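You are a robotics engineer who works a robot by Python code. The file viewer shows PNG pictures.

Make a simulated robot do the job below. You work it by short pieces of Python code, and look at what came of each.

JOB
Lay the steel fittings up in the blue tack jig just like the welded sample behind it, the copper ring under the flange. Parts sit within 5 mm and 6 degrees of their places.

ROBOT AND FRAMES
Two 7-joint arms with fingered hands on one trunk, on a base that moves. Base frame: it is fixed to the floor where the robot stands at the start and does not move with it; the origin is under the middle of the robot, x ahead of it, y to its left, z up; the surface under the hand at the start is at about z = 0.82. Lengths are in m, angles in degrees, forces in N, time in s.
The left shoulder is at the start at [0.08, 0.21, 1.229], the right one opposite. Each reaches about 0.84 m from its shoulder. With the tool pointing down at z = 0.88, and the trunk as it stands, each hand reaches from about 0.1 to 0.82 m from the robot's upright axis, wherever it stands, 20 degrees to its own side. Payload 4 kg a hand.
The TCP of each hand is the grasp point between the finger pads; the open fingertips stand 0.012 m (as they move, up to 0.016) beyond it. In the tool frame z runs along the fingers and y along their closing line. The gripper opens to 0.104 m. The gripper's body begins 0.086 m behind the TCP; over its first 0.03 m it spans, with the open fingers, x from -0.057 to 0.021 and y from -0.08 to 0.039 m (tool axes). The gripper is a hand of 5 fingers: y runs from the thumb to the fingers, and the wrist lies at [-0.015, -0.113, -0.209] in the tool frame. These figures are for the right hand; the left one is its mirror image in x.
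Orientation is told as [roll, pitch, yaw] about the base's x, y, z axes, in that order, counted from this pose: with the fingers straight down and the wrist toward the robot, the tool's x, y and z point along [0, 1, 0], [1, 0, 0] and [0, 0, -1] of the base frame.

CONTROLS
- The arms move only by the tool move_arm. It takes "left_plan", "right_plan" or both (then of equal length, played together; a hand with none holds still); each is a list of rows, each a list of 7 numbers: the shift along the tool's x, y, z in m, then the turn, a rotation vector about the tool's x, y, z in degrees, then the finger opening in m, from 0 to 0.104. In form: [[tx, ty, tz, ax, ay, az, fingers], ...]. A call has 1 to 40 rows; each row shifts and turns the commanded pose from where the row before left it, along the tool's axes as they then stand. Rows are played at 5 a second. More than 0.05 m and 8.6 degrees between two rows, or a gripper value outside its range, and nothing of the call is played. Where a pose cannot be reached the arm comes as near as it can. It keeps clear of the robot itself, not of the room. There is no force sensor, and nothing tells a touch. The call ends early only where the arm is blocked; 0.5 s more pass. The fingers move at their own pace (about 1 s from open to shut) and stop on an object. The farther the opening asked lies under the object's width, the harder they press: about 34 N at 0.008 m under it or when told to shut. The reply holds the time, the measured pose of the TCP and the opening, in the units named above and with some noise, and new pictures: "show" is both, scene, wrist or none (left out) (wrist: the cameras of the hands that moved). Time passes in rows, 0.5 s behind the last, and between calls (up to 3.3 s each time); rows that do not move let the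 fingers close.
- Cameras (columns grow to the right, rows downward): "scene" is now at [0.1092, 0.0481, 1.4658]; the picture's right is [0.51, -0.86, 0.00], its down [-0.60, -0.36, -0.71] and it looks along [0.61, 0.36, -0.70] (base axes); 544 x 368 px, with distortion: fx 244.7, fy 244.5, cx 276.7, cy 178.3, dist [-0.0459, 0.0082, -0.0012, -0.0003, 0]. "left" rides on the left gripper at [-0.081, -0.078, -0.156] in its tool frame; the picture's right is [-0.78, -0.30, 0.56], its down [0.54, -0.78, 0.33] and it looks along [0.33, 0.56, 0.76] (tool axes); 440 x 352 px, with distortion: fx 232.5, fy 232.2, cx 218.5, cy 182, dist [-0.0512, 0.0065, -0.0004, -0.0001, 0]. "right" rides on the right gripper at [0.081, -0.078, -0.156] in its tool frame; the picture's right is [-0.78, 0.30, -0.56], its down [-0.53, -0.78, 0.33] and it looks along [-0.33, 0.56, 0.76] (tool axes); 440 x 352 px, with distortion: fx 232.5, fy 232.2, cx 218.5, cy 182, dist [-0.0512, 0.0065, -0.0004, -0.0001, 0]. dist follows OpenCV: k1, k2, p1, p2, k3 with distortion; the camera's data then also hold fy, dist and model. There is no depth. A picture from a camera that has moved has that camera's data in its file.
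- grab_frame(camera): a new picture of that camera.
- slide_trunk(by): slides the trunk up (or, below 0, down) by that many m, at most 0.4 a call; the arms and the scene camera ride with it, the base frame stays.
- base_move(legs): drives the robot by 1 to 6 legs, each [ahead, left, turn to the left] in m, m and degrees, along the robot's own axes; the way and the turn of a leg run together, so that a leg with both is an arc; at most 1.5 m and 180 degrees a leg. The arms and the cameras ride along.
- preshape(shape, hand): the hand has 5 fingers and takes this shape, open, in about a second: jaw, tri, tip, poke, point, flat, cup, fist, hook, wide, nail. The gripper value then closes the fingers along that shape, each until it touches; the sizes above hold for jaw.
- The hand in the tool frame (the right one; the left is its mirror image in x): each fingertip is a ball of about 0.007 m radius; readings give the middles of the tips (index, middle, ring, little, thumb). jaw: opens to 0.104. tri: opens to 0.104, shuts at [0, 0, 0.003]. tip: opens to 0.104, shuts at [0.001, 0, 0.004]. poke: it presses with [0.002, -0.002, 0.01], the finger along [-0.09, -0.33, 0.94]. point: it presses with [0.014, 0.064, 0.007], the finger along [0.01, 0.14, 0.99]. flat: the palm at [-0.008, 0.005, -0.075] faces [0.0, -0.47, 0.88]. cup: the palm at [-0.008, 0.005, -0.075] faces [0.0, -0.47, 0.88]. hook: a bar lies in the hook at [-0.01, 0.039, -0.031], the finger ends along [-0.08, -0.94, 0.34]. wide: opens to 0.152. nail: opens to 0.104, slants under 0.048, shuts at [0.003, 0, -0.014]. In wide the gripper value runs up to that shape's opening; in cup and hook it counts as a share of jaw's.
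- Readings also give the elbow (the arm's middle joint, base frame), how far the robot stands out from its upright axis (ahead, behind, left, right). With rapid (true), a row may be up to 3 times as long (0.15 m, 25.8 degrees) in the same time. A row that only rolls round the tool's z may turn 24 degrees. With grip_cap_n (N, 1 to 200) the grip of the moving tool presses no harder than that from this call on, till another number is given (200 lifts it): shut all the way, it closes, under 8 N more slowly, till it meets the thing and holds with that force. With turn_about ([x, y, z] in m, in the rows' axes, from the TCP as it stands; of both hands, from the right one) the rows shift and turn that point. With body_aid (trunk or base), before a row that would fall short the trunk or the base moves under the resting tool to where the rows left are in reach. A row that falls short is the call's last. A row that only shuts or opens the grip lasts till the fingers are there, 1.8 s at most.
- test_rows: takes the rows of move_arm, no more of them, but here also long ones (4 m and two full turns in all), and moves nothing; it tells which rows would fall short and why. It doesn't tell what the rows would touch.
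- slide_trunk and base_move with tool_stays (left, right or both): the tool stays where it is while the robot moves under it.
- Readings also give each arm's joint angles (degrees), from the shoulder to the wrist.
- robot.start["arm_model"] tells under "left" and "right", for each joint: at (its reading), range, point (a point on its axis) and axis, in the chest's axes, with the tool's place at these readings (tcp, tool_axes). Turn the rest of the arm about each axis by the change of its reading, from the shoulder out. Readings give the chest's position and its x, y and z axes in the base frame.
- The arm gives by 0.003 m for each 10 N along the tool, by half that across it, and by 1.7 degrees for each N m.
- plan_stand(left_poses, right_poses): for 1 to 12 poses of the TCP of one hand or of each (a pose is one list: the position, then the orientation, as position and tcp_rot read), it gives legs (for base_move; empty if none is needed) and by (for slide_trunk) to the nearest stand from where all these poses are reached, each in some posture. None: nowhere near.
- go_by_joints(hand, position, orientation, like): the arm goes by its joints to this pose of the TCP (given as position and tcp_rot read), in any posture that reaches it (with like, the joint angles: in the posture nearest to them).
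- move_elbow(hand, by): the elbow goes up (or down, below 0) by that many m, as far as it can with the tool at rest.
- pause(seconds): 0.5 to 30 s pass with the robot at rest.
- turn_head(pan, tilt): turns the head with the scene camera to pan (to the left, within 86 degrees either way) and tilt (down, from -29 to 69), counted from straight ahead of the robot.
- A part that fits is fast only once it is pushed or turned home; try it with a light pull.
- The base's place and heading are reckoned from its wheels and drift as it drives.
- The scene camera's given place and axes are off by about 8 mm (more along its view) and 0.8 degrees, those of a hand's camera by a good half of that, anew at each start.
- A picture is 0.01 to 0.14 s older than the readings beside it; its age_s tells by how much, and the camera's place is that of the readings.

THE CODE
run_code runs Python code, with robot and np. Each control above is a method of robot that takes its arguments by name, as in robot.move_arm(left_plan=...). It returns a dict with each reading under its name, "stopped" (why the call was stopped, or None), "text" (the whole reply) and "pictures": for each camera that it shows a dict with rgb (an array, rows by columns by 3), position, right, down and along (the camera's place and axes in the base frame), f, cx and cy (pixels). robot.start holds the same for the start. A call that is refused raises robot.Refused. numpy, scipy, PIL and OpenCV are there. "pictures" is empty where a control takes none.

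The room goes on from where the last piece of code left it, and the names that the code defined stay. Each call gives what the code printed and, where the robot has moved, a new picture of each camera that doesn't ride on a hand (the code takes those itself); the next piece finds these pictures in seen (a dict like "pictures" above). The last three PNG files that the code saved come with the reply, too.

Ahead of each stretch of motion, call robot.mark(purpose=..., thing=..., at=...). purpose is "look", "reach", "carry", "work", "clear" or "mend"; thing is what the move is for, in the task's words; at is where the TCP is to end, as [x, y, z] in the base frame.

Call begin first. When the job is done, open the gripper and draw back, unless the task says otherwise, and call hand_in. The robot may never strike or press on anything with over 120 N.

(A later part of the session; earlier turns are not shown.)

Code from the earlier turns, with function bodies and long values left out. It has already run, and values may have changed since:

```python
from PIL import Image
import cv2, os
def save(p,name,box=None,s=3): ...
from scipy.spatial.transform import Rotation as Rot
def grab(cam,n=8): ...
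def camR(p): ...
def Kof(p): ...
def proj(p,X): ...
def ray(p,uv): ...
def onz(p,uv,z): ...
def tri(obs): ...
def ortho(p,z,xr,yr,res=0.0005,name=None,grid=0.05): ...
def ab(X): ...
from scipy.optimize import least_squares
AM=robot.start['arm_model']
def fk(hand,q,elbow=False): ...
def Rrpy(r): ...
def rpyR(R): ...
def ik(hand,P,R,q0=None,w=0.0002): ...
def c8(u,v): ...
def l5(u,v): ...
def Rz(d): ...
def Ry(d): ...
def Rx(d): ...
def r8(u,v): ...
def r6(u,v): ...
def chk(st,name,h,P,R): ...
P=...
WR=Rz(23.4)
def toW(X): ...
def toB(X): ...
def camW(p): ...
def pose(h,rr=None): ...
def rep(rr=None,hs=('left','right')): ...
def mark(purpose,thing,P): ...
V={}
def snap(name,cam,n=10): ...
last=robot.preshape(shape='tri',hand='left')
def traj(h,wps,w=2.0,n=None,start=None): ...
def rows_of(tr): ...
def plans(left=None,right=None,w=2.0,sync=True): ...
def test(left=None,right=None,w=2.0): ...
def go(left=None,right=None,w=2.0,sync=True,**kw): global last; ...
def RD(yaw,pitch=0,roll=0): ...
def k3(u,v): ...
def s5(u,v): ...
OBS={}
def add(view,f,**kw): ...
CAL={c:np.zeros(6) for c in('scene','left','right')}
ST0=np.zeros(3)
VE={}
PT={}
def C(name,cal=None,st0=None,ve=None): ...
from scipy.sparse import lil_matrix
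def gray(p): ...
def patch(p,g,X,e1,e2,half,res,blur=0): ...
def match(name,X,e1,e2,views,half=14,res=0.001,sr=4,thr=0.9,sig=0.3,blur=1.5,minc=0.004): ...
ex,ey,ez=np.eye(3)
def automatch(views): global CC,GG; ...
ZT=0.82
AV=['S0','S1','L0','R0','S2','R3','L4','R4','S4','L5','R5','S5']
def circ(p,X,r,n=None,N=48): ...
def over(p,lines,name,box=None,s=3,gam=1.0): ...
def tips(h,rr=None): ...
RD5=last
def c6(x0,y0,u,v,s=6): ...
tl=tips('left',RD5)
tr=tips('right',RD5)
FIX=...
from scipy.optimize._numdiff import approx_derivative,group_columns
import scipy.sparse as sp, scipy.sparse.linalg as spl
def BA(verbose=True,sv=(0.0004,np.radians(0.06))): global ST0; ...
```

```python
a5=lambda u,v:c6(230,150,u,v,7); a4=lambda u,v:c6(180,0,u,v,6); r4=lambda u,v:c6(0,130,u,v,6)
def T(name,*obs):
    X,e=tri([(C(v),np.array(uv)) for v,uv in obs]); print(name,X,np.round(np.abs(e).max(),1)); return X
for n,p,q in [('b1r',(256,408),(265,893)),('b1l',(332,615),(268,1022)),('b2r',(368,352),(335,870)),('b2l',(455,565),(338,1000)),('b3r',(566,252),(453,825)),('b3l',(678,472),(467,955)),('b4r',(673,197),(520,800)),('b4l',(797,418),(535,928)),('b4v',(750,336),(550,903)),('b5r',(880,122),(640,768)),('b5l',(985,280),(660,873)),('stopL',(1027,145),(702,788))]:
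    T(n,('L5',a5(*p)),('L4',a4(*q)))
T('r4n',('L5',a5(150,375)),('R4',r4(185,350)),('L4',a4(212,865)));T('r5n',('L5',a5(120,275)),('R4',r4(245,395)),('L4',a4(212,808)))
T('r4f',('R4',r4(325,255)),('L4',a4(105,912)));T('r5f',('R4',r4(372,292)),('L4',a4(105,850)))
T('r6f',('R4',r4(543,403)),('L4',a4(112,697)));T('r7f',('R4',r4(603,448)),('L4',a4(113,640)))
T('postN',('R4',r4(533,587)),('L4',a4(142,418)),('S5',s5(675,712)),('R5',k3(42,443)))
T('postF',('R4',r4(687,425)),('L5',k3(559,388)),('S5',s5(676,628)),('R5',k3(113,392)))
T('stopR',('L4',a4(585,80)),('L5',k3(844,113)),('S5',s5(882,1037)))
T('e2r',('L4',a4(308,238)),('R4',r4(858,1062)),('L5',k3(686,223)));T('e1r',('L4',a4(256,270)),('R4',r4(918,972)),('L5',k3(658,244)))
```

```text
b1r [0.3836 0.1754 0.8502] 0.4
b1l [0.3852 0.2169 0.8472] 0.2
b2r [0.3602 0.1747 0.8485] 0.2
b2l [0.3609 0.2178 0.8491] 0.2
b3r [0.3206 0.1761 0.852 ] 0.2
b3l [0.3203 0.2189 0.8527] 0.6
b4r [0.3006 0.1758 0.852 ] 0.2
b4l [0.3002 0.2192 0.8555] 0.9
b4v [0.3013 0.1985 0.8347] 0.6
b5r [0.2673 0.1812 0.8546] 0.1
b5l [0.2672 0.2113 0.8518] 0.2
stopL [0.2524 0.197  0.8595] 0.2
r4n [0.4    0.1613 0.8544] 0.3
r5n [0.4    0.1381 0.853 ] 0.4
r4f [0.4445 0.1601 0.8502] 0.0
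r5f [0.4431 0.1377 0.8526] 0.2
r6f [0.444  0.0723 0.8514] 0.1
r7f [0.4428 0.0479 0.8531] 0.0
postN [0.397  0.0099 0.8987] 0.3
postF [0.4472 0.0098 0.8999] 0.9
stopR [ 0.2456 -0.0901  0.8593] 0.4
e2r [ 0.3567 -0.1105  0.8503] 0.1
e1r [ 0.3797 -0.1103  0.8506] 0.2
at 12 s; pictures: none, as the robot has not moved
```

```python
from scipy.ndimage import map_coordinates
def sil(p,A,B,r,r2=None,n=14,t0=0.0,t1=1.0):
    A=np.array(A,float);B=np.array(B,float); r2=r if r2 is None else r2
    d=(B-A)/np.linalg.norm(B-A); v=p['position']-A; v=v-d*(v@d); D=np.linalg.norm(v); v/=D; w=np.cross(d,v)
    t=np.linspace(t0,t1,n)[:,None]; rr=r+(r2-r)*t; c=rr/D; s=np.sqrt(1-c*c)
    return [A+t*(B-A)+rr*(c*v+sg*s*w) for sg in(1,-1)]
def halfc(p,X,r,d,front=True,n=14,ext=80):
    d=np.array(d,float);d/=np.linalg.norm(d); v=p['position']-X; v=v-d*(v@d); v/=np.linalg.norm(v); w=np.cross(d,v)
    t=np.radians(np.linspace(-ext,ext,n))[:,None]; return X+r*(np.cos(t)*v+np.sin(t)*w)
def cyl(p,A,B,r,r2=None):
    A=np.array(A,float);B=np.array(B,float); r2=r if r2 is None else r2; d=B-A
    L=sil(p,A,B,r,r2)
    for X,rr,sg in((A,r,-1),(B,r2,1)):
        L.append(circ(p,X,rr,d) if sg*d@(p['position']-X)>0 else halfc(p,X,rr,d,ext=90))
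    return L
def edgefit(model,x0,views,sr=2.5,it=4,sig0=None,verbose=True):
    """model(p,x)-> list of polylines; fits to the strongest colour edge along each normal"""
    x=np.array(x0,float); cs={v:(C(v) if isinstance(v,str) else v) for v in views}
    ims={v:np.sqrt(cs[v]['rgb'].astype(float)) for v in views}
    for k in range(it):
        tg=[]
        for v in views:
            p=cs[v]; H,Wd=ims[v].shape[:2]
            for L in model(p,x):
                uv=proj(p,L); t=np.gradient(uv,axis=0); t/=np.linalg.norm(t,axis=1,keepdims=True)+1e-9; nn=np.c_[-t[:,1],t[:,0]]
                s=np.arange(-sr-0.75,sr+0.76,0.25); G=uv[:,None]+s[None,:,None]*nn[:,None]
                pr=np.stack([map_coordinates(ims[v][...,c],[G[...,1],G[...,0]],order=1,mode='nearest') for c in range(3)],-1)
                g=np.linalg.norm(pr[:,6:]-pr[:,:-6],axis=-1); ss=s[3:-3]; j=g.argmax(1); gm=g.max(1)
                wgt=np.clip(g-0.6*gm[:,None],0,None)*(np.abs(ss[None]-ss[j][:,None])<1.6); off=(wgt*ss).sum(1)/(wgt.sum(1)+1e-9)
                ok=(j>0)&(j<len(ss)-1)&(uv[:,0]>3)&(uv[:,1]>3)&(uv[:,0]<Wd-4)&(uv[:,1]<H-4)&(gm>0.6)
                tg.append((uv+off[:,None]*nn,nn,ok*np.clip(gm/2.5,0,1)))
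        def f(y):
            o=[];i=0
            for v in views:
                for L in model(cs[v],y):
                    u,nn,w=tg[i]; i+=1; o.append(((proj(cs[v],L)-u)*nn).sum(1)*w)
            if sig0 is not None: o.append(0.4*(y-x0)/np.array(sig0))
            return np.concatenate(o)
        s=least_squares(f,x,loss='cauchy',f_scale=0.4,x_scale=np.full(len(x),0.001)); x=s.x
    if verbose: print(np.round(x,4),'mad %.2f'%np.median(np.abs(s.fun[s.fun!=0])))
    return x
# sample run axis
def m_run(p,x): return sil(p,(x[0],0.26,x[2]),(x[1],0.06,x[2]),x[3],n=30)
xr=edgefit(m_run,[0.809,0.810,0.899,0.017],['R3','R4','S5','R5','L0','S0'],sig0=[.01,.01,.01,.003])
def m_rb(p,x): return sil(p,(x[4],x[0],x[2]),(x[5],x[1],x[2]),x[3],n=20)
xb=edgefit(m_rb,[-0.088,-0.087,0.899,0.017,0.66,0.75],['R3','R4','S5','R5','L4'],sig0=[.01,.01,.01,.003,1e-5,1e-5])
xl=edgefit(m_rb,[0.198,0.199,0.899,0.017,0.70,0.76],['R3','R4','S5','R5'],sig0=[.01,.01,.01,.003,1e-5,1e-5])
ortho(C('R3'),xr[2],(0.62,0.87),(-0.14,0.32),0.00033,'a.png',0.02)
ortho(C('R4'),xr[2],(0.62,0.87),(-0.14,0.32),0.00033,'b.png',0.02)
ortho(C('R3'),0.84,(0.47,0.65),(-0.16,0.27),0.0003,'c.png',0.02)
```

```text
[0.8068 0.8064 0.8998 0.0204] mad 0.32
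[-0.0869 -0.0863  0.9009  0.0186  0.66    0.75  ] mad 0.25
[0.1977 0.198  0.9033 0.0181 0.7    0.76  ] mad 0.15
at 12 s; pictures: a.png, b.png, c.png
```

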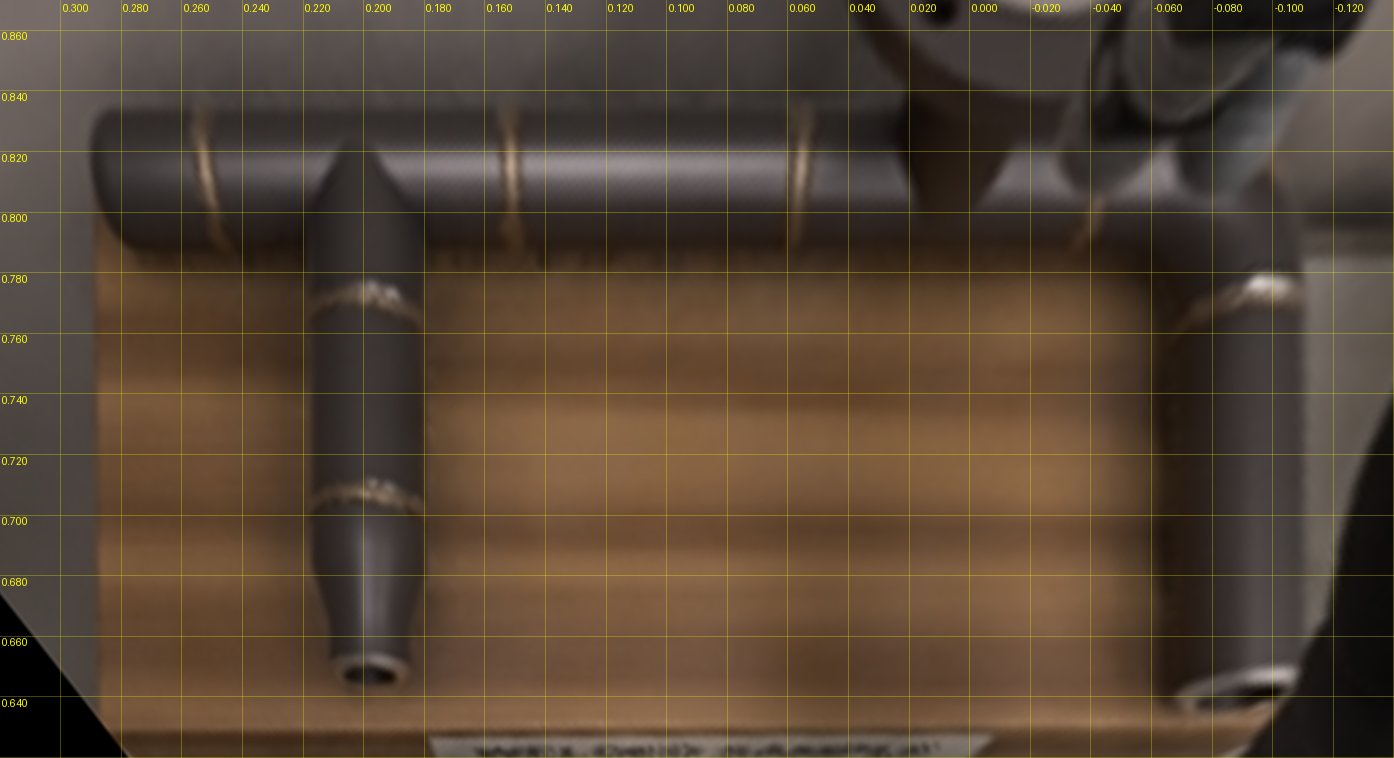

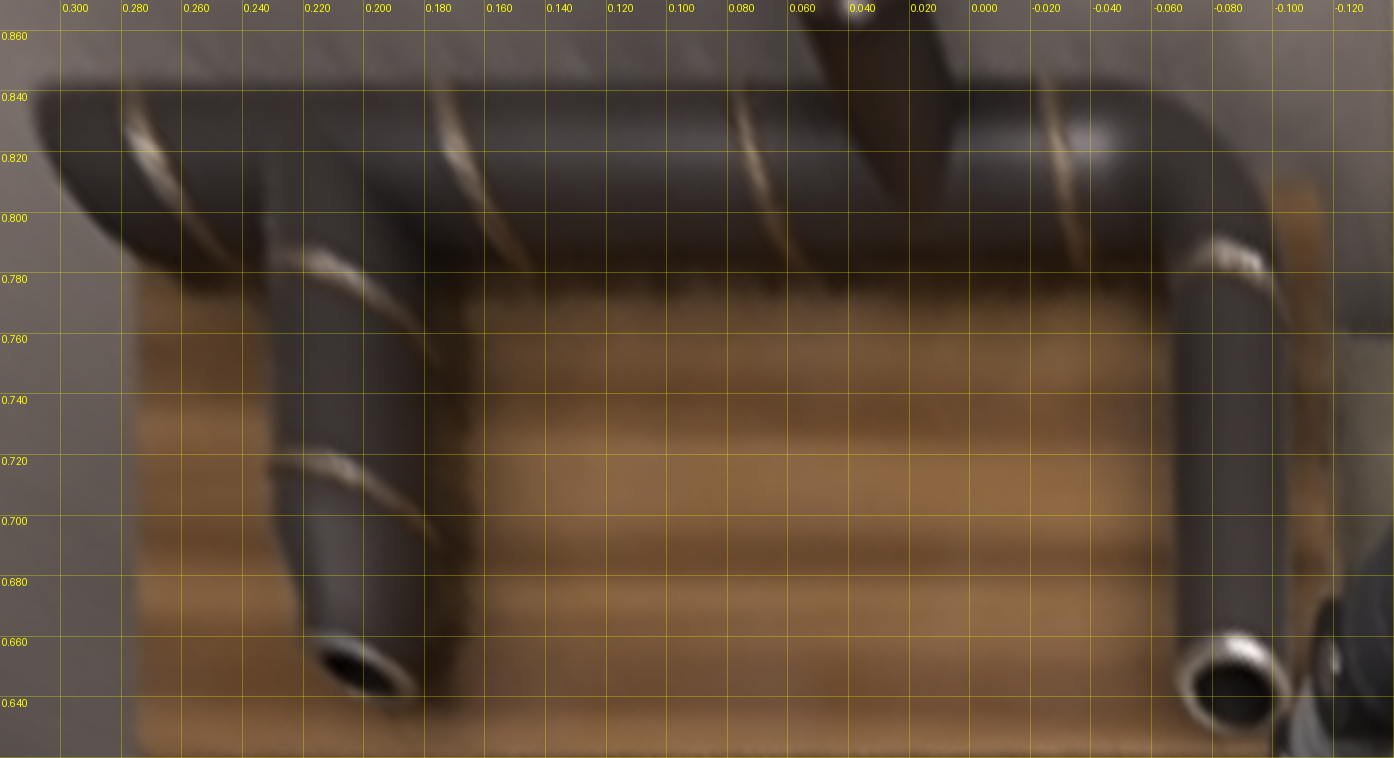

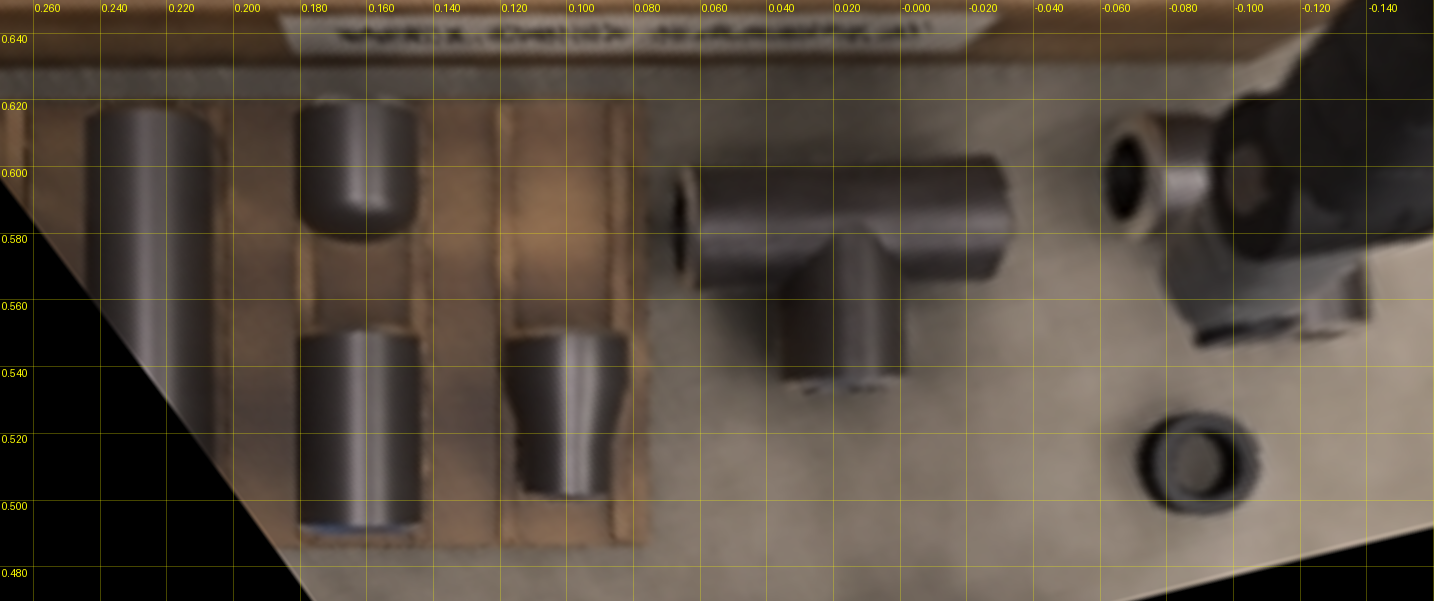

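```python
E={}
E['sred']=T('sred',('R3',((143+.5)/2-.5,(336+.5)/2-.5)),('R4',k3(340,255)),('R5',k3(187,177)),('S5',s5(369,343)),('L0',l5(238,576)))
E['spipe']=T('spipe',('R4',k3(689,455)),('R5',k3(437,267)),('S5',s5(842,356)),('L4',k3(392,265)),('L0',l5(535,172)))
E['teeA']=T('teeA br',('R4',k3(449,545)),('R5',k3(259,380)),('S5',s5(662,558)),('L4',k3(518,351)))
E['teeAr']=T('teeA r',('R4',k3(549,526)),('R5',k3(349,359)))
E['elb']=T('elbow',('R4',k3(644,634)),('R5',k3(410,427)),('S5',s5(887,540)),('L4',k3(517,241)),('L5',k3(487,393)))
E['elbl']=T('elbow l',('L4',k3(478,298)),('R2',k3(563,830)))
E['red']=T('red',('R4',r4(615,245)),('S5',s5(520,600)),('L4',k3(541,419)),('L5',k3(581,608)))
E['short']=T('short',('R4',r4(450,165)),('S5',s5(413,609)),('L5',k3(616,701)))
E['long']=T('long',('R4',r4(320,70)),('S4',s5(313,603)),('L4',k3(536,570)))
E['mid']=T('mid',('R4',k3(98,378)),('S4',s5(210,593)),('L5',k3(658,964)))
def bore(k,d,views,r=0.0125):
    X=edgefit(lambda p,x:[circ(p,x[:3],x[3],d,N=24)],[*E[k],r],views,sr=1.5,sig0=[.003,.003,.003,.003]); E[k]=X[:3]
bore('sred',ex,['R3','R4','R5','S5','L0'],0.008);bore('spipe',ex,['R4','R5','S5','L4','L0']);bore('teeA',ex,['R4','R5','S5','L4','L0']);bore('teeAr',ey,['R4','R5'])
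bore('elb',ex,['R4','R5','S5','L4','L5']);bore('elbl',ey,['R3','L4']);bore('red',ex,['R4','S5','L4','L5'],0.008);bore('short',ex,['R4','S5','L5','L0']);bore('long',ex,['R4','S4','L4']);bore('mid',ex,['R4','S4','L5'])
T('stopcap',('L5',a5(265,1128)),('L4',a4(130,1283)))
save(V['R4'],'a.png',(20,80,240,230),6); save(V['R4'],'b.png',(200,30,280,110),12); save(V['L5'],'c.png',(255,55,330,185),9)
```

```text
sred [0.648  0.1983 0.902 ] 1.3
spipe [ 0.6425 -0.0879  0.9005] 0.9
teeA br [0.5356 0.0192 0.8364] 1.0
teeA r [ 0.5839 -0.0262  0.8377] 0.2
elbow [ 0.5529 -0.1179  0.8355] 0.9
elbow l [ 0.5974 -0.0703  0.8369] 0.2
red [0.5021 0.103  0.8402] 0.8
short [0.4935 0.1649 0.8409] 0.5
long [0.4957 0.2255 0.8424] 0.4
mid [0.4993 0.2871 0.845 ] 0.6
[0.646  0.1989 0.902  0.0076] mad 0.11
[ 0.6393 -0.0877  0.9015  0.0122] mad 0.16
[0.533  0.0178 0.8382 0.0117] mad 0.19
[ 0.5842 -0.0277  0.839   0.012 ] mad 0.09
[ 0.5486 -0.1193  0.8382  0.012 ] mad 0.19
[ 0.5971 -0.0683  0.8381  0.0115] mad 0.12
[0.5    0.1013 0.8439 0.0073] mad 0.14
[0.4903 0.1634 0.8438 0.0121] mad 0.16
[0.4939 0.2252 0.8437 0.0118] mad 0.16
[0.5003 0.2873 0.8437 0.0125] mad 0.13
stopcap [0.4209 0.2924 0.8631] 0.1
at 12 s; pictures: a.png, b.png, c.png
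```

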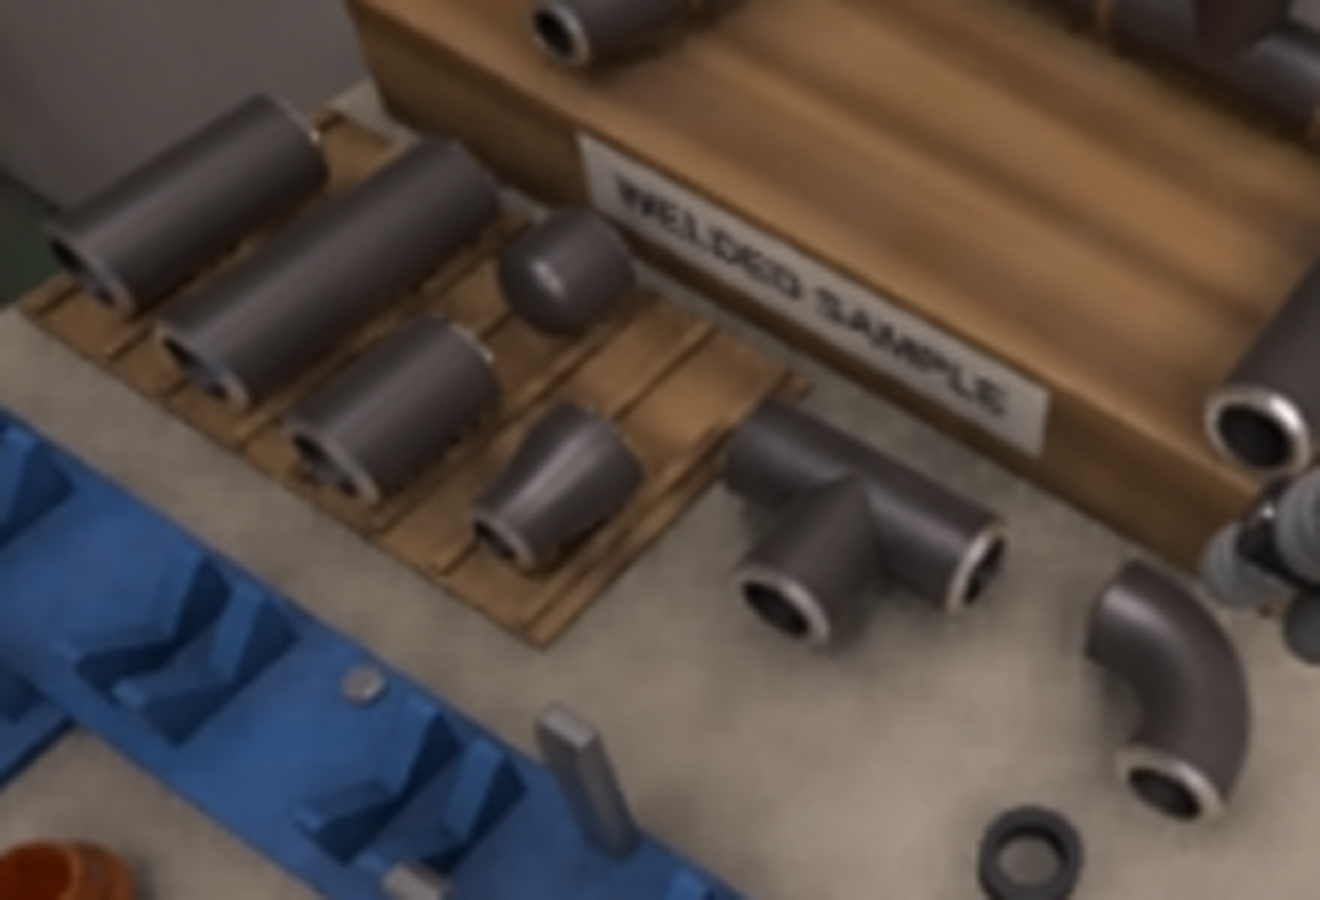

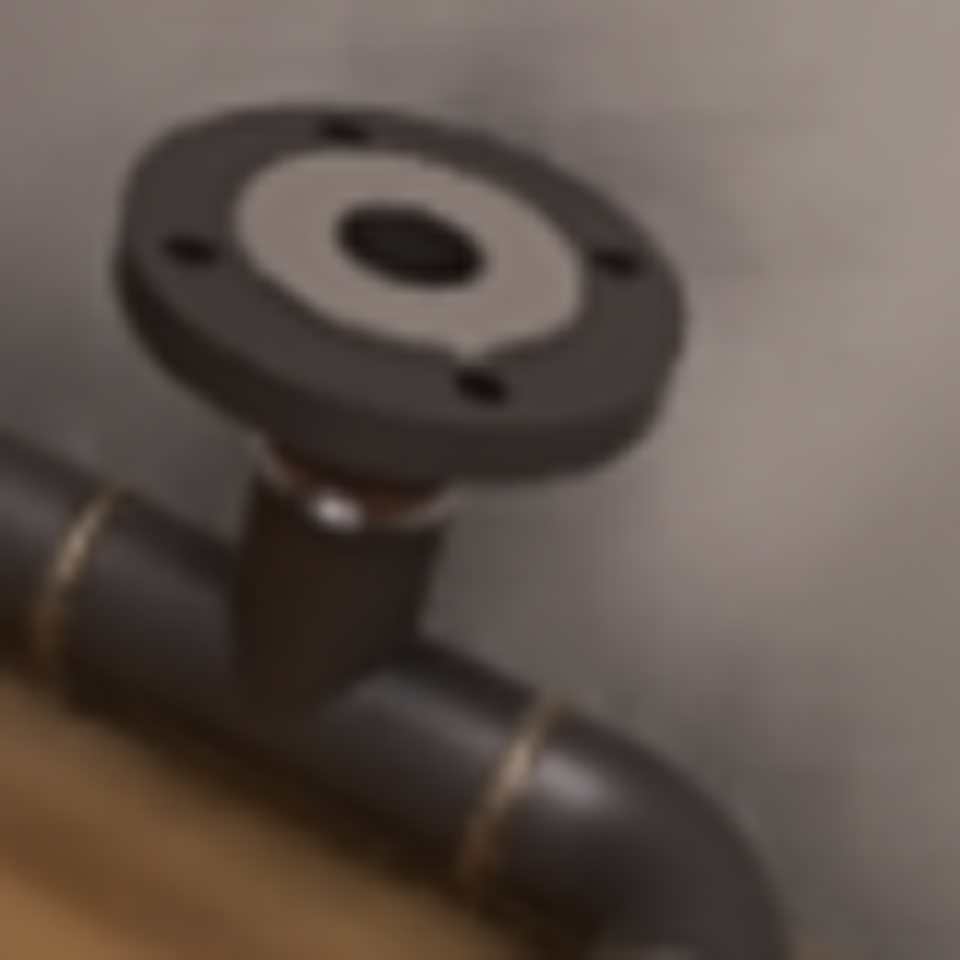

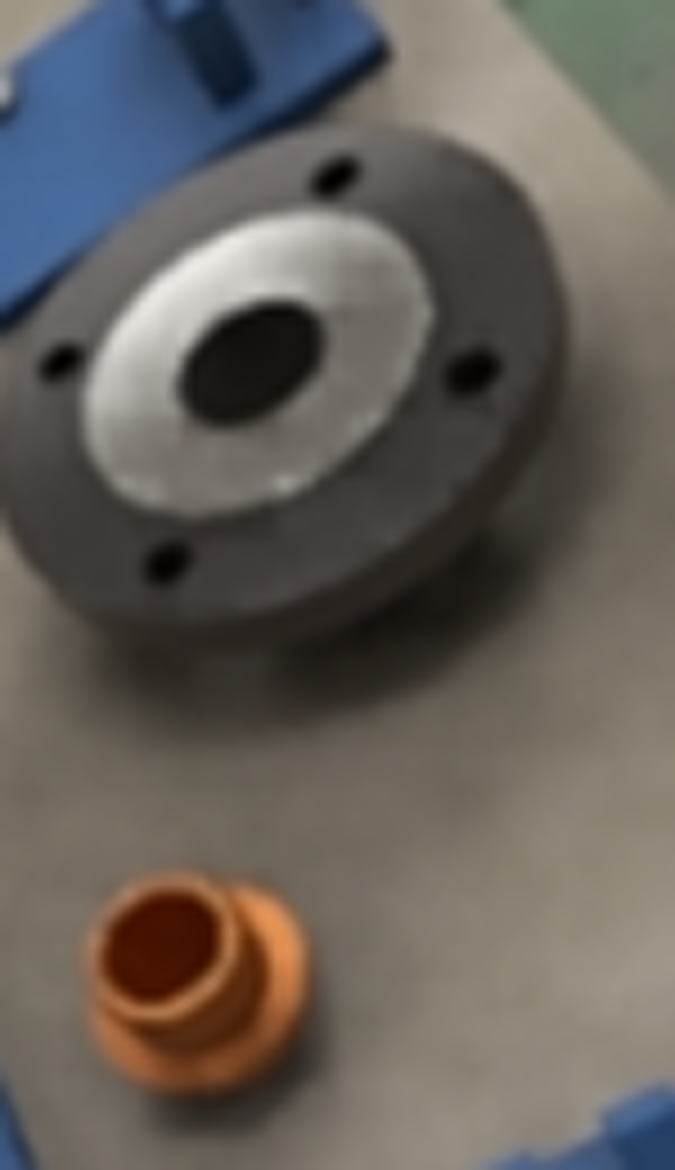

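```python
def dirz(deg): return np.array([np.cos(np.radians(deg)),np.sin(np.radians(deg)),0])
RP=0.018
def m_tee(p,x,full=False):
    c=np.array([x[0],x[1],0.838]); b=dirz(x[2]*1000); rn=np.cross(ez,b); h=x[3]; lb=x[4]; r=x[5]; L=[]
    for d,l in((rn,h),(-rn,h),(b,lb)):
        L+=sil(p,c+d*0.024,c+d*(l-0.005),r,n=6)
        if d@(p['position']-c-d*l)/np.linalg.norm(p['position']-c)>0.25: L.append(circ(p,c+d*l,0.012,d,N=20))
        else: L.append(halfc(p,c+d*(l-0.003),r,d,ext=55,n=10))
    return L
xA=edgefit(m_tee,[0.5828,0.0193,0.1818,0.047,0.0495,0.018],['R3','R4','R5','S5'],sr=1.8,sig0=[.003]*6)
print(onz(C('R5'),k3(797,1040),0.838),onz(C('R5'),k3(930,950),0.838))
xB=edgefit(m_tee,[0.405,-0.478,-0.078,0.047,0.0495,0.018],['R0','R5','S5','S0','S2'],sr=3,it=6,sig0=[.006,.006,.006,.002,.002,.001])
ims=[over('R5',m_tee(C('R5'),xB),None,(235,265,325,352),7),over('R0',m_tee(C('R0'),xB),None,(120,115,210,202),7)]
ims2=[over('R3',m_tee(C('R3'),xA),None,(100,225,190,312),7),over('R4',m_tee(C('R4'),xA),None,(120,125,210,212),7)]
Image.fromarray(np.vstack([np.hstack(ims),np.hstack(ims2)])).save('a.png')
# finger outline in the tool frame
P,R=pose('right',RD5); p=dict(C('R5',ve={})); 
def in_tool(p,P,R):
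    q=dict(p); q['position']=R.T@(p['position']-P)
    for k in('right','down','along'): q[k]=R.T@p[k]
    return q
pt=in_tool(p,P,R)
def onx(p,uv,x):
    d=ray(p,uv); return p['position']+d*(x-p['position'][0])/d[0]
print(RD5['right_fingertips'])
for n,uv,x in [('DIP',(357,170),.016),('PIP',(462,97),.016),('thumbIP',(218,830),.009)]: print(n,onx(pt,c6(170,140,*uv),x))
print('MCP',onx(pt,k3(880,490),0.018))
save(V['S5'],'b.png',(50,100,220,210),7)
```

```text
Traceback (most recent call last):
  File "code20", line 11, in <module>
    xA=edgefit(m_tee,[0.5828,0.0193,0.1818,0.047,0.0495,0.018],['R3','R4','R5','S5'],sr=1.8,sig0=[.003]*6)
  File "code18", line 40, in edgefit
    s=least_squares(f,x,loss='cauchy',f_scale=0.4,x_scale=np.full(len(x),0.001)); x=s.x
  File "code18", line 37, in f
    u,nn,w=tg[i]; i+=1; o.append(((proj(cs[v],L)-u)*nn).sum(1)*w)
                                   ~~~~~~~~~~~~~^~
ValueError: operands could not be broadcast together with shapes (10,2) (21,2)
at 12 s; pictures: none, as the robot has not moved
```

```python
def m_tee(p,x,full=False):
    c=np.array([x[0],x[1],0.838]); b=dirz(x[2]*1000); rn=np.cross(ez,b); h=x[3]; lb=x[4]; r=x[5]; L=[]
    for d,l in((rn,h),(-rn,h),(b,lb)):
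        L+=sil(p,c+d*0.024,c+d*(l-0.005),r,n=6)
        if d@(p['position']-c-d*l)/np.linalg.norm(p['position']-c)>0.25: L.append(circ(p,c+d*l,0.012,d,N=13))
        else: L.append(halfc(p,c+d*(l-0.003),r,d,ext=55,n=14))
    return L
xA=edgefit(m_tee,[0.5828,0.0193,0.1818,0.047,0.0495,0.018],['R3','R4','R5','S5'],sr=1.8,sig0=[.003]*6)
print(onz(C('R5'),k3(797,1040),0.838),onz(C('R5'),k3(930,950),0.838))
xB=edgefit(m_tee,[0.405,-0.478,-0.078,0.047,0.0495,0.018],['R0','R5','S5','S0','S2'],sr=3,it=6,sig0=[.006,.006,.006,.002,.002,.001])
ims=[over('R5',m_tee(C('R5'),xB),None,(235,265,325,352),7),over('R0',m_tee(C('R0'),xB),None,(120,115,210,202),7)]
ims2=[over('R3',m_tee(C('R3'),xA),None,(100,225,190,312),7),over('R4',m_tee(C('R4'),xA),None,(120,125,210,212),7)]
Image.fromarray(np.vstack([np.hstack(ims),np.hstack(ims2)])).save('a.png')
P,R=pose('right',RD5); p=dict(C('R5',ve={})); 
def in_tool(p,P,R):
    q=dict(p); q['position']=R.T@(p['position']-P)
    for k in('right','down','along'): q[k]=R.T@p[k]
    return q
pt=in_tool(p,P,R)
def onx(p,uv,x):
    d=ray(p,uv); return p['position']+d*(x-p['position'][0])/d[0]
print(RD5['right_fingertips'])
for n,uv,x in [('DIP',(357,170),.016),('PIP',(462,97),.016),('thumbIP',(218,830),.009)]: print(n,onx(pt,c6(170,140,*uv),x))
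print('MCP',onx(pt,k3(880,490),0.018))
save(V['S5'],'b.png',(50,100,220,210),7)
```

```text
[0.5829 0.0198 0.1822 0.0476 0.0498 0.0185] mad 0.18
[ 0.3577 -0.4899  0.838 ] [ 0.4155 -0.5274  0.838 ]
[ 0.4021 -0.4787 -0.0765  0.0477  0.0504  0.0184] mad 0.16
[[0.0086, 0.0446, 0.004], [-0.0098, 0.0441, 0.0033], [-0.0246, -0.0068, -0.0554], [-0.0357, -0.0079, -0.0624], [-0.0002, -0.045, 0.0035]]
DIP [ 0.016   0.046  -0.0123]
PIP [ 0.016   0.0474 -0.0356]
thumbIP [ 0.009  -0.0487 -0.0215]
MCP [ 0.018   0.0084 -0.0903]
at 12 s; pictures: a.png, b.png
```

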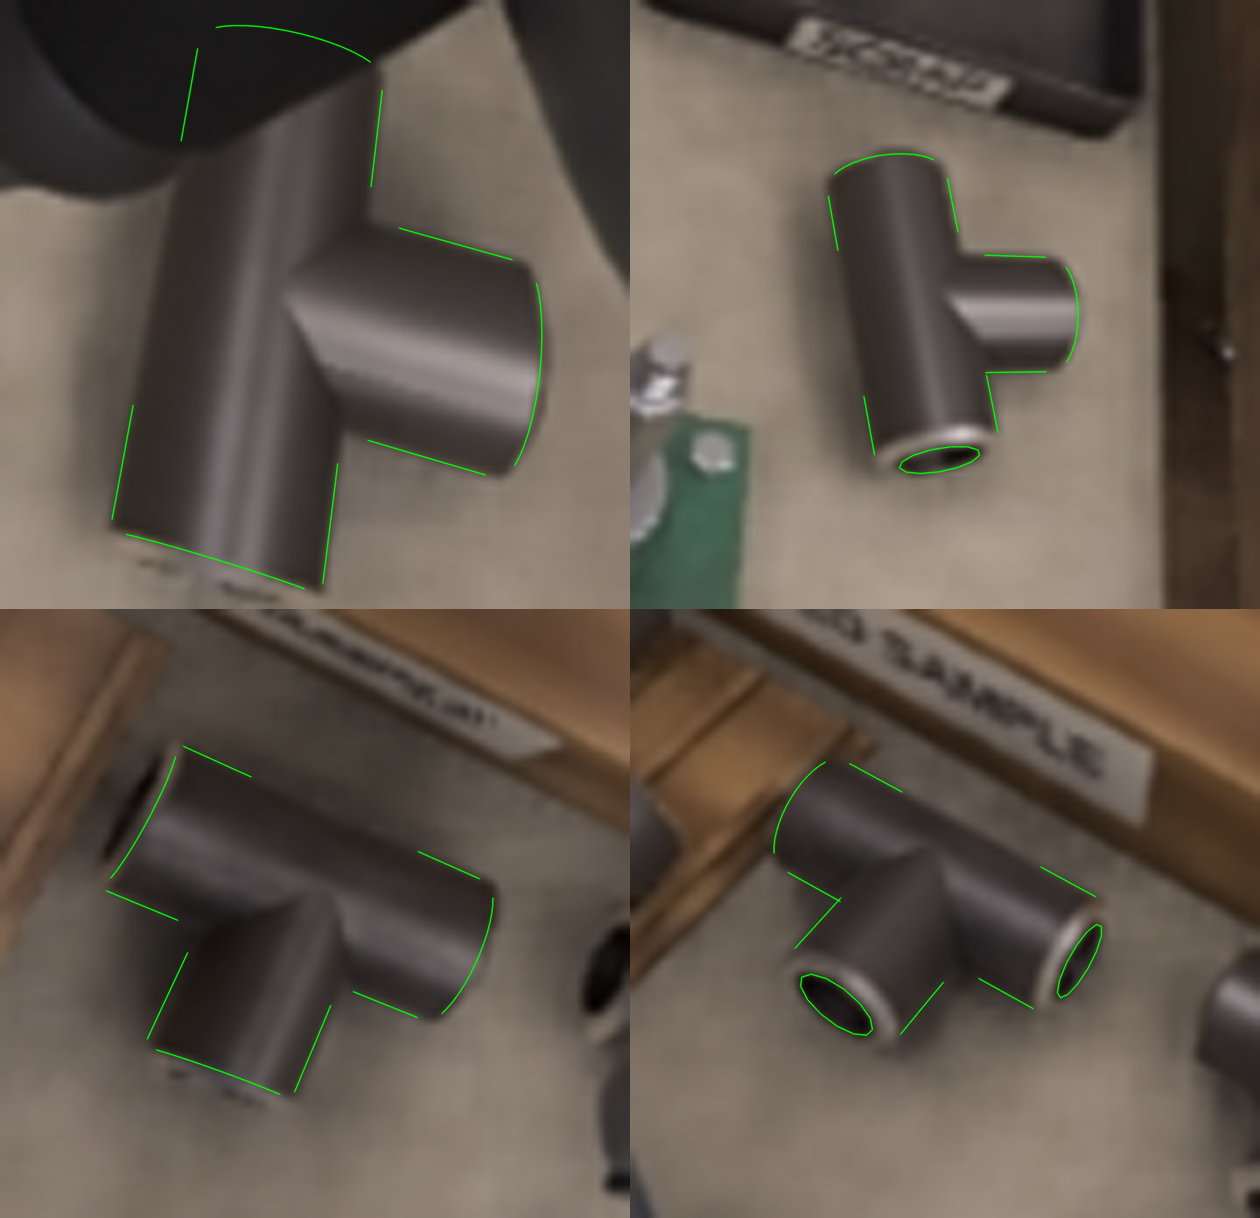

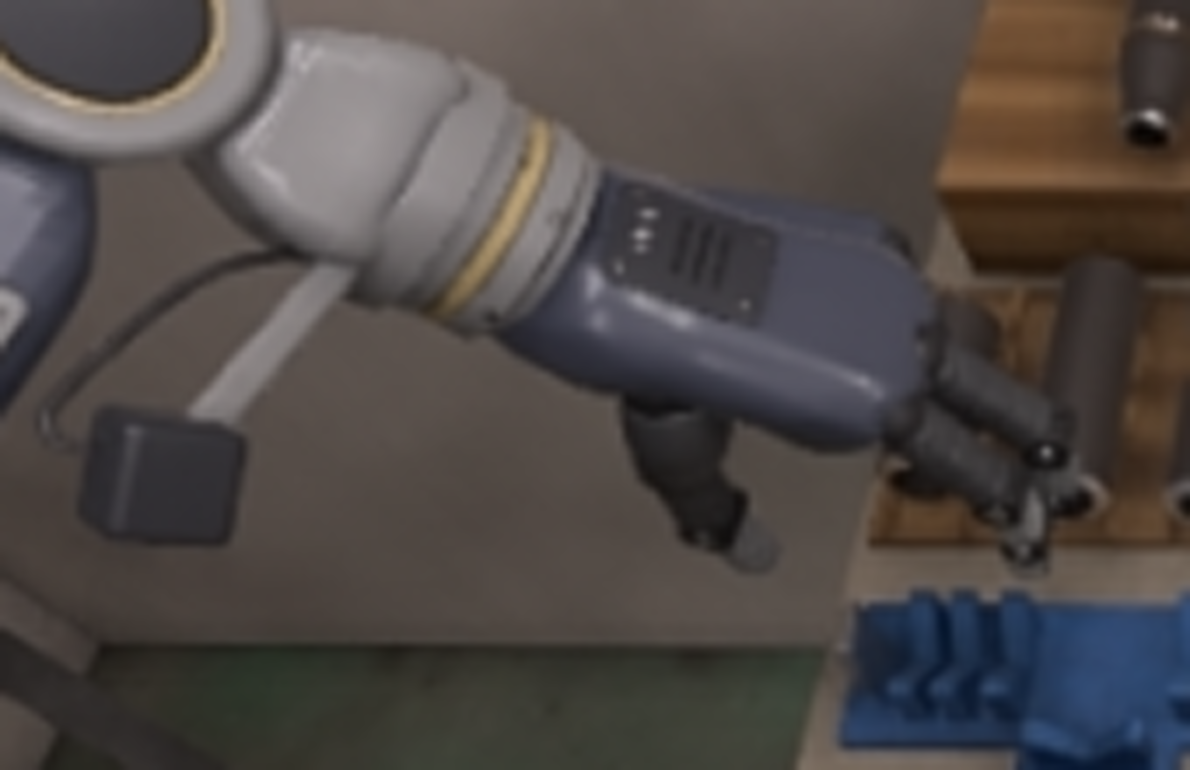

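```python
def chest(rr=None):
    rr=rr or last; return toW(rr['chest position']), WR.T@np.array(rr['chest axes']).T
def FK(h,q):
    c,A=chest(); P,R,e=fk(h,q,True); return c+A@P,A@R,c+A@e
def IK(h,P,R,q0,w=0.0002):
    c,A=chest(); return ik(h,A.T@(np.array(P)-c),A.T@R,q0,w)
qL=np.array(last['left_joint angles']); print(FK('left',qL)[0],pose('left')[0])
rng=np.random.default_rng(0); sols=[]
for tgt in [(0.53,0.03,0.96)]:
  for i in range(25):
    q,e=IK('left',tgt,RD(2),np.array([-60,35,50,80,-10,-80,0])+rng.normal(0,25,7))
    if e<1e-3:
        path=[FK('left',qL+(q-qL)*t) for t in np.linspace(0,1,21)]; Pp=np.array([p[0] for p in path]); d=Pp[-1]-Pp[0]; d/=np.linalg.norm(d)
        dev=np.linalg.norm(np.cross(Pp-Pp[0],d),axis=1).max()
        sols.append((dev,np.round(q),Pp[:,2].min(),Pp[:,2].max(),Pp[10],path[-1][2]))
for s in sorted(sols,key=lambda s:s[0])[:12]: print('%.3f'%s[0],s[1],'%.3f %.3f'%s[2:4],s[4],s[5])
cB=np.array([xB[0],xB[1],0.838]); bB=dirz(xB[2]*1000); yawB=xB[2]*1000+90
RB=RD(yawB,0,40); gB=cB+0.036*bB+0.001*ez-0.0035*RB[:,2]
RBp=RD(90.35,-50,0); pB=np.array([0.422,0.010,0.894])
def longrows(h,poses_):
    P,R=pose(h); return rows_of(((P,R),[(np.array(p),r,0.05) for p,r in poses_]))
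print(robot.test_rows(right_plan=longrows('right',[(gB-0.06*RB[:,2],RB),(gB,RB),(gB+[0,0,0.17],RB),(pB+[0,-0.05,0.1],RBp),(pB,RBp)]))['text'])
print(onx(pt,k3(828,605),-0.018))
```

```text
[0.3898 0.2272 0.9812] [0.3908 0.2291 0.9812]
0.209 [-72.  59.  73.  95. -52. -71. -11.] 0.770 0.981 [0.3943 0.1329 0.7715] [ 0.1442 -0.0411  1.0705]
0.221 [-68.  52.  63.  95. -46. -77.  -6.] 0.765 0.981 [0.3721 0.1349 0.7664] [ 0.1517 -0.0139  1.0368]
0.228 [-65.  48.  57.  95. -43. -80.  -3.] 0.762 0.981 [0.3578 0.1359 0.7633] [0.1577 0.0041 1.0199]
0.233 [-63.  46.  53.  95. -41. -82.  -1.] 0.760 0.981 [0.3489 0.1362 0.7614] [0.1616 0.0151 1.0112]
0.234 [-63.  46.  53.  95. -40. -82.  -0.] 0.760 0.981 [0.3475 0.1363 0.7612] [0.1622 0.0168 1.0099]
0.236 [-62.  45.  51.  95. -39. -83.   0.] 0.759 0.981 [0.3439 0.1363 0.7604] [0.1638 0.0212 1.0067]
0.236 [-62.  45.  51.  95. -39. -83.   0.] 0.759 0.981 [0.3437 0.1363 0.7604] [0.164  0.0215 1.0065]
0.241 [-60.  43.  47.  95. -37. -84.   2.] 0.757 0.981 [0.3352 0.1361 0.7587] [0.1679 0.0318 0.9997]
0.244 [-58.  42.  45.  95. -36. -85.   3.] 0.757 0.981 [0.3304 0.1359 0.7579] [0.1701 0.0375 0.9963]
0.245 [-58.  42.  44.  95. -36. -85.   4.] 0.756 0.981 [0.3284 0.1357 0.7575] [0.171  0.0398 0.995 ]
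0.247 [-57.  41.  43.  95. -35. -86.   4.] 0.756 0.981 [0.325  0.1354 0.7569] [0.1726 0.0439 0.9927]
0.250 [-55.  40.  40.  95. -34. -87.   5.] 0.755 0.981 [0.3197 0.1349 0.756 ] [0.1751 0.05   0.9895]
right hand would fall short: row 1 (row 1: joint 4 at its end (1 is at the shoulder); short by 0.005 m and 0.0 degrees; another posture of the arm reaches the last pose; with body_aid the robot looks for a place from which the rows are in reach)
right fingertips at the last pose, as now bent (base frame): [[0.59, 0.586, 0.884], [0.601, 0.591, 0.898], [0.589, 0.53, 0.948], [0.59, 0.53, 0.961], [0.629, 0.507, 0.892]]
[-0.018   0.0214 -0.0414]
at 12 s; pictures: scene
```

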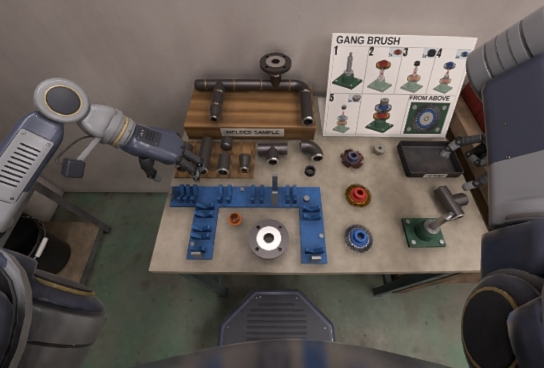

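```python
from scipy.optimize import minimize
rgL=np.array(AM['left']['range']); camL=np.array([-0.081,-0.078,-0.156])
tgtL=np.array([0.545,0.025,0.95]); RtL=RD(2)
def resid(z):
    qm,qe=z[:7],z[7:]; out=[]; pts=[]
    for a,b in((qL,qm),(qm,qe)):
        for t in np.linspace(0,1,7)[1:]:
            P,R,e=FK('left',a+(b-a)*t); pts.append(P); cm=P+R@camL
            out+=[20*max(0,0.95-P[2]),20*max(0,0.99-cm[2]),20*max(0,P[0]-0.60),0.05*np.linalg.norm(R[:,2]+ez),10*max(0,0.16-e[1])*(e[0]<0.15)]
    pts=np.array([FK('left',qL)[0]]+pts); out+=list(3*np.diff(pts,axis=0).ravel())
    P,R,e=FK('left',qe); out+=list(50*(P-tgtL))+list(10*Rot.from_matrix(R@RtL.T).as_rotvec())
    out+=list(0.0006*(qm-qL))+list(0.0006*(qe-qm))
    return np.array(out)
z0=np.r_[[-85,0,85,130,30,-85,-20],[-58,42,45,95,-36,-85,3]]
s=least_squares(resid,z0,bounds=(np.tile(rgL[:,0]+6,2),np.tile(rgL[:,1]-6,2)),max_nfev=60)
qm,qe=s.x[:7],s.x[7:]; print(np.round(qm),np.round(qe))
for a,b in((qL,qm),(qm,qe)):
    for t in np.linspace(0,1,6)[1:]:
        P,R,e=FK('left',a+(b-a)*t); print(P,np.round(rpyR(R)),e,P+R@camL)
qR=np.array(last['right_joint angles'])
for roll in(35,40):
    R_=RD(yawB,0,roll); print(roll,IK('right',gB,R_,qR),IK('right',gB+[0,0.01,0.06],R_,qR))
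```

```text
[-65.  -2.  98. 136.  55. -95. -28.] [-12.  36. -20.  90.  -8. -93.  31.]
[0.3624 0.2176 0.9563] [ -2.  -3. -76.] [0.0961 0.4457 1.0461] [0.2695 0.2837 1.1112]
[0.3485 0.2003 0.9487] [ -4.  -7. -66.] [0.0613 0.3991 0.9981] [0.2445 0.2601 1.0991]
[0.3484 0.1839 0.9576] [ -5. -12. -54.] [0.0419 0.3392 0.9614] [0.23   0.233  1.1008]
[0.3591 0.176  0.981 ] [ -7. -17. -40.] [0.0413 0.2724 0.9379] [0.2253 0.2083 1.1153]
[0.3741 0.1818 1.016 ] [-11. -23. -24.] [0.0605 0.2063 0.9286] [0.2278 0.1912 1.1405]
[0.3985 0.1259 0.9791] [-26. -14. -17.] [0.0803 0.1769 0.9294] [0.2853 0.1556 1.1317]
[0.4258 0.0668 0.9602] [-31.  -4. -16.] [0.1123 0.1575 0.9335] [0.3417 0.1016 1.1296]
[0.4572 0.0219 0.9528] [-27.   3. -14.] [0.153  0.1509 0.9418] [0.3901 0.0381 1.1322]
[0.4961 0.0053 0.9494] [-16.   5.  -7.] [0.1981 0.1589 0.9553] [ 0.4303 -0.0207  1.1282]
[0.5448 0.0252 0.95  ] [-0. -0.  2.] [0.2422 0.1818 0.9752] [ 0.4694 -0.0583  1.106 ]
35 (array([ 46.8513,  74.108 , 119.9257,  31.1968, -71.2868, -95.4279, -87.1401]), np.float64(7.990502939616532e-07)) (array([  40.2106,   82.6897,  118.8957,   45.4592,  -72.4755, -101.3601,  -89.8269]), np.float64(4.244586484145867e-07))
40 (array([ 52.5297,  71.0104, 120.0372,  19.8536, -71.9608, -97.0682, -79.445 ]), np.float64(1.4047225557492225e-06)) (array([  44.0761,   80.5149,  119.8205,   38.0116,  -72.7817, -103.4782,  -84.097 ]), np.float64(6.059465445871913e-07))
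at 12 s; pictures: none, as the robot has not moved
```

```python
def gbj(h,P,R,like):
    global last
    last=robot.go_by_joints(hand=h,position=[float(x) for x in toB(P)],orientation=[float(x) for x in rpyR(WR@R)],like=[float(x) for x in like]); rep(hs=[h]); return last
T('spindle',('R5',k3(481,967)),('S0',((1086/5+130),(577/5+60))))
mark('reach','steel fitting: tee for the side branch',(0.567,0.02,0.838))
Pm,Rm,_=FK('left',qm)
gbj('left',Pm,Rm,qm); snap('L6','left')
if not last['stopped']: gbj('left',tgtL,RtL,qe); snap('L7','left'); RD7=last
save(V['L6'],'a.png',s=3); save(V['L7'],'b.png',s=3)
```

```text
spindle [ 0.3196 -0.3885  0.9426] 2.3
t 14.8 stopped None chest [ 0.0031 -0.0009  1.2279] [0.2247, 0.3682, 23.4]
left [0.374  0.1825 1.0144] [-11.  -23.1 -23.7] open 0.0706 tri q [-65.3, -43.3, 80.8, 135.9, 68.4, -58.3, -8.2] elbow [-0.0243  0.3871  1.0119]
t 18.3 stopped None chest [ 0.0052 -0.0019  1.2273] [0.2247, 0.3682, 23.4]
left [0.545  0.0243 0.949 ] [ 0.  -0.1  2.3] open 0.0706 tri q [-11.5, 36.2, -21.0, 90.8, -7.8, -93.6, 31.7] elbow [0.2405 0.1831 0.976 ]
at 18 s; pictures: scene, a.png, b.png
```

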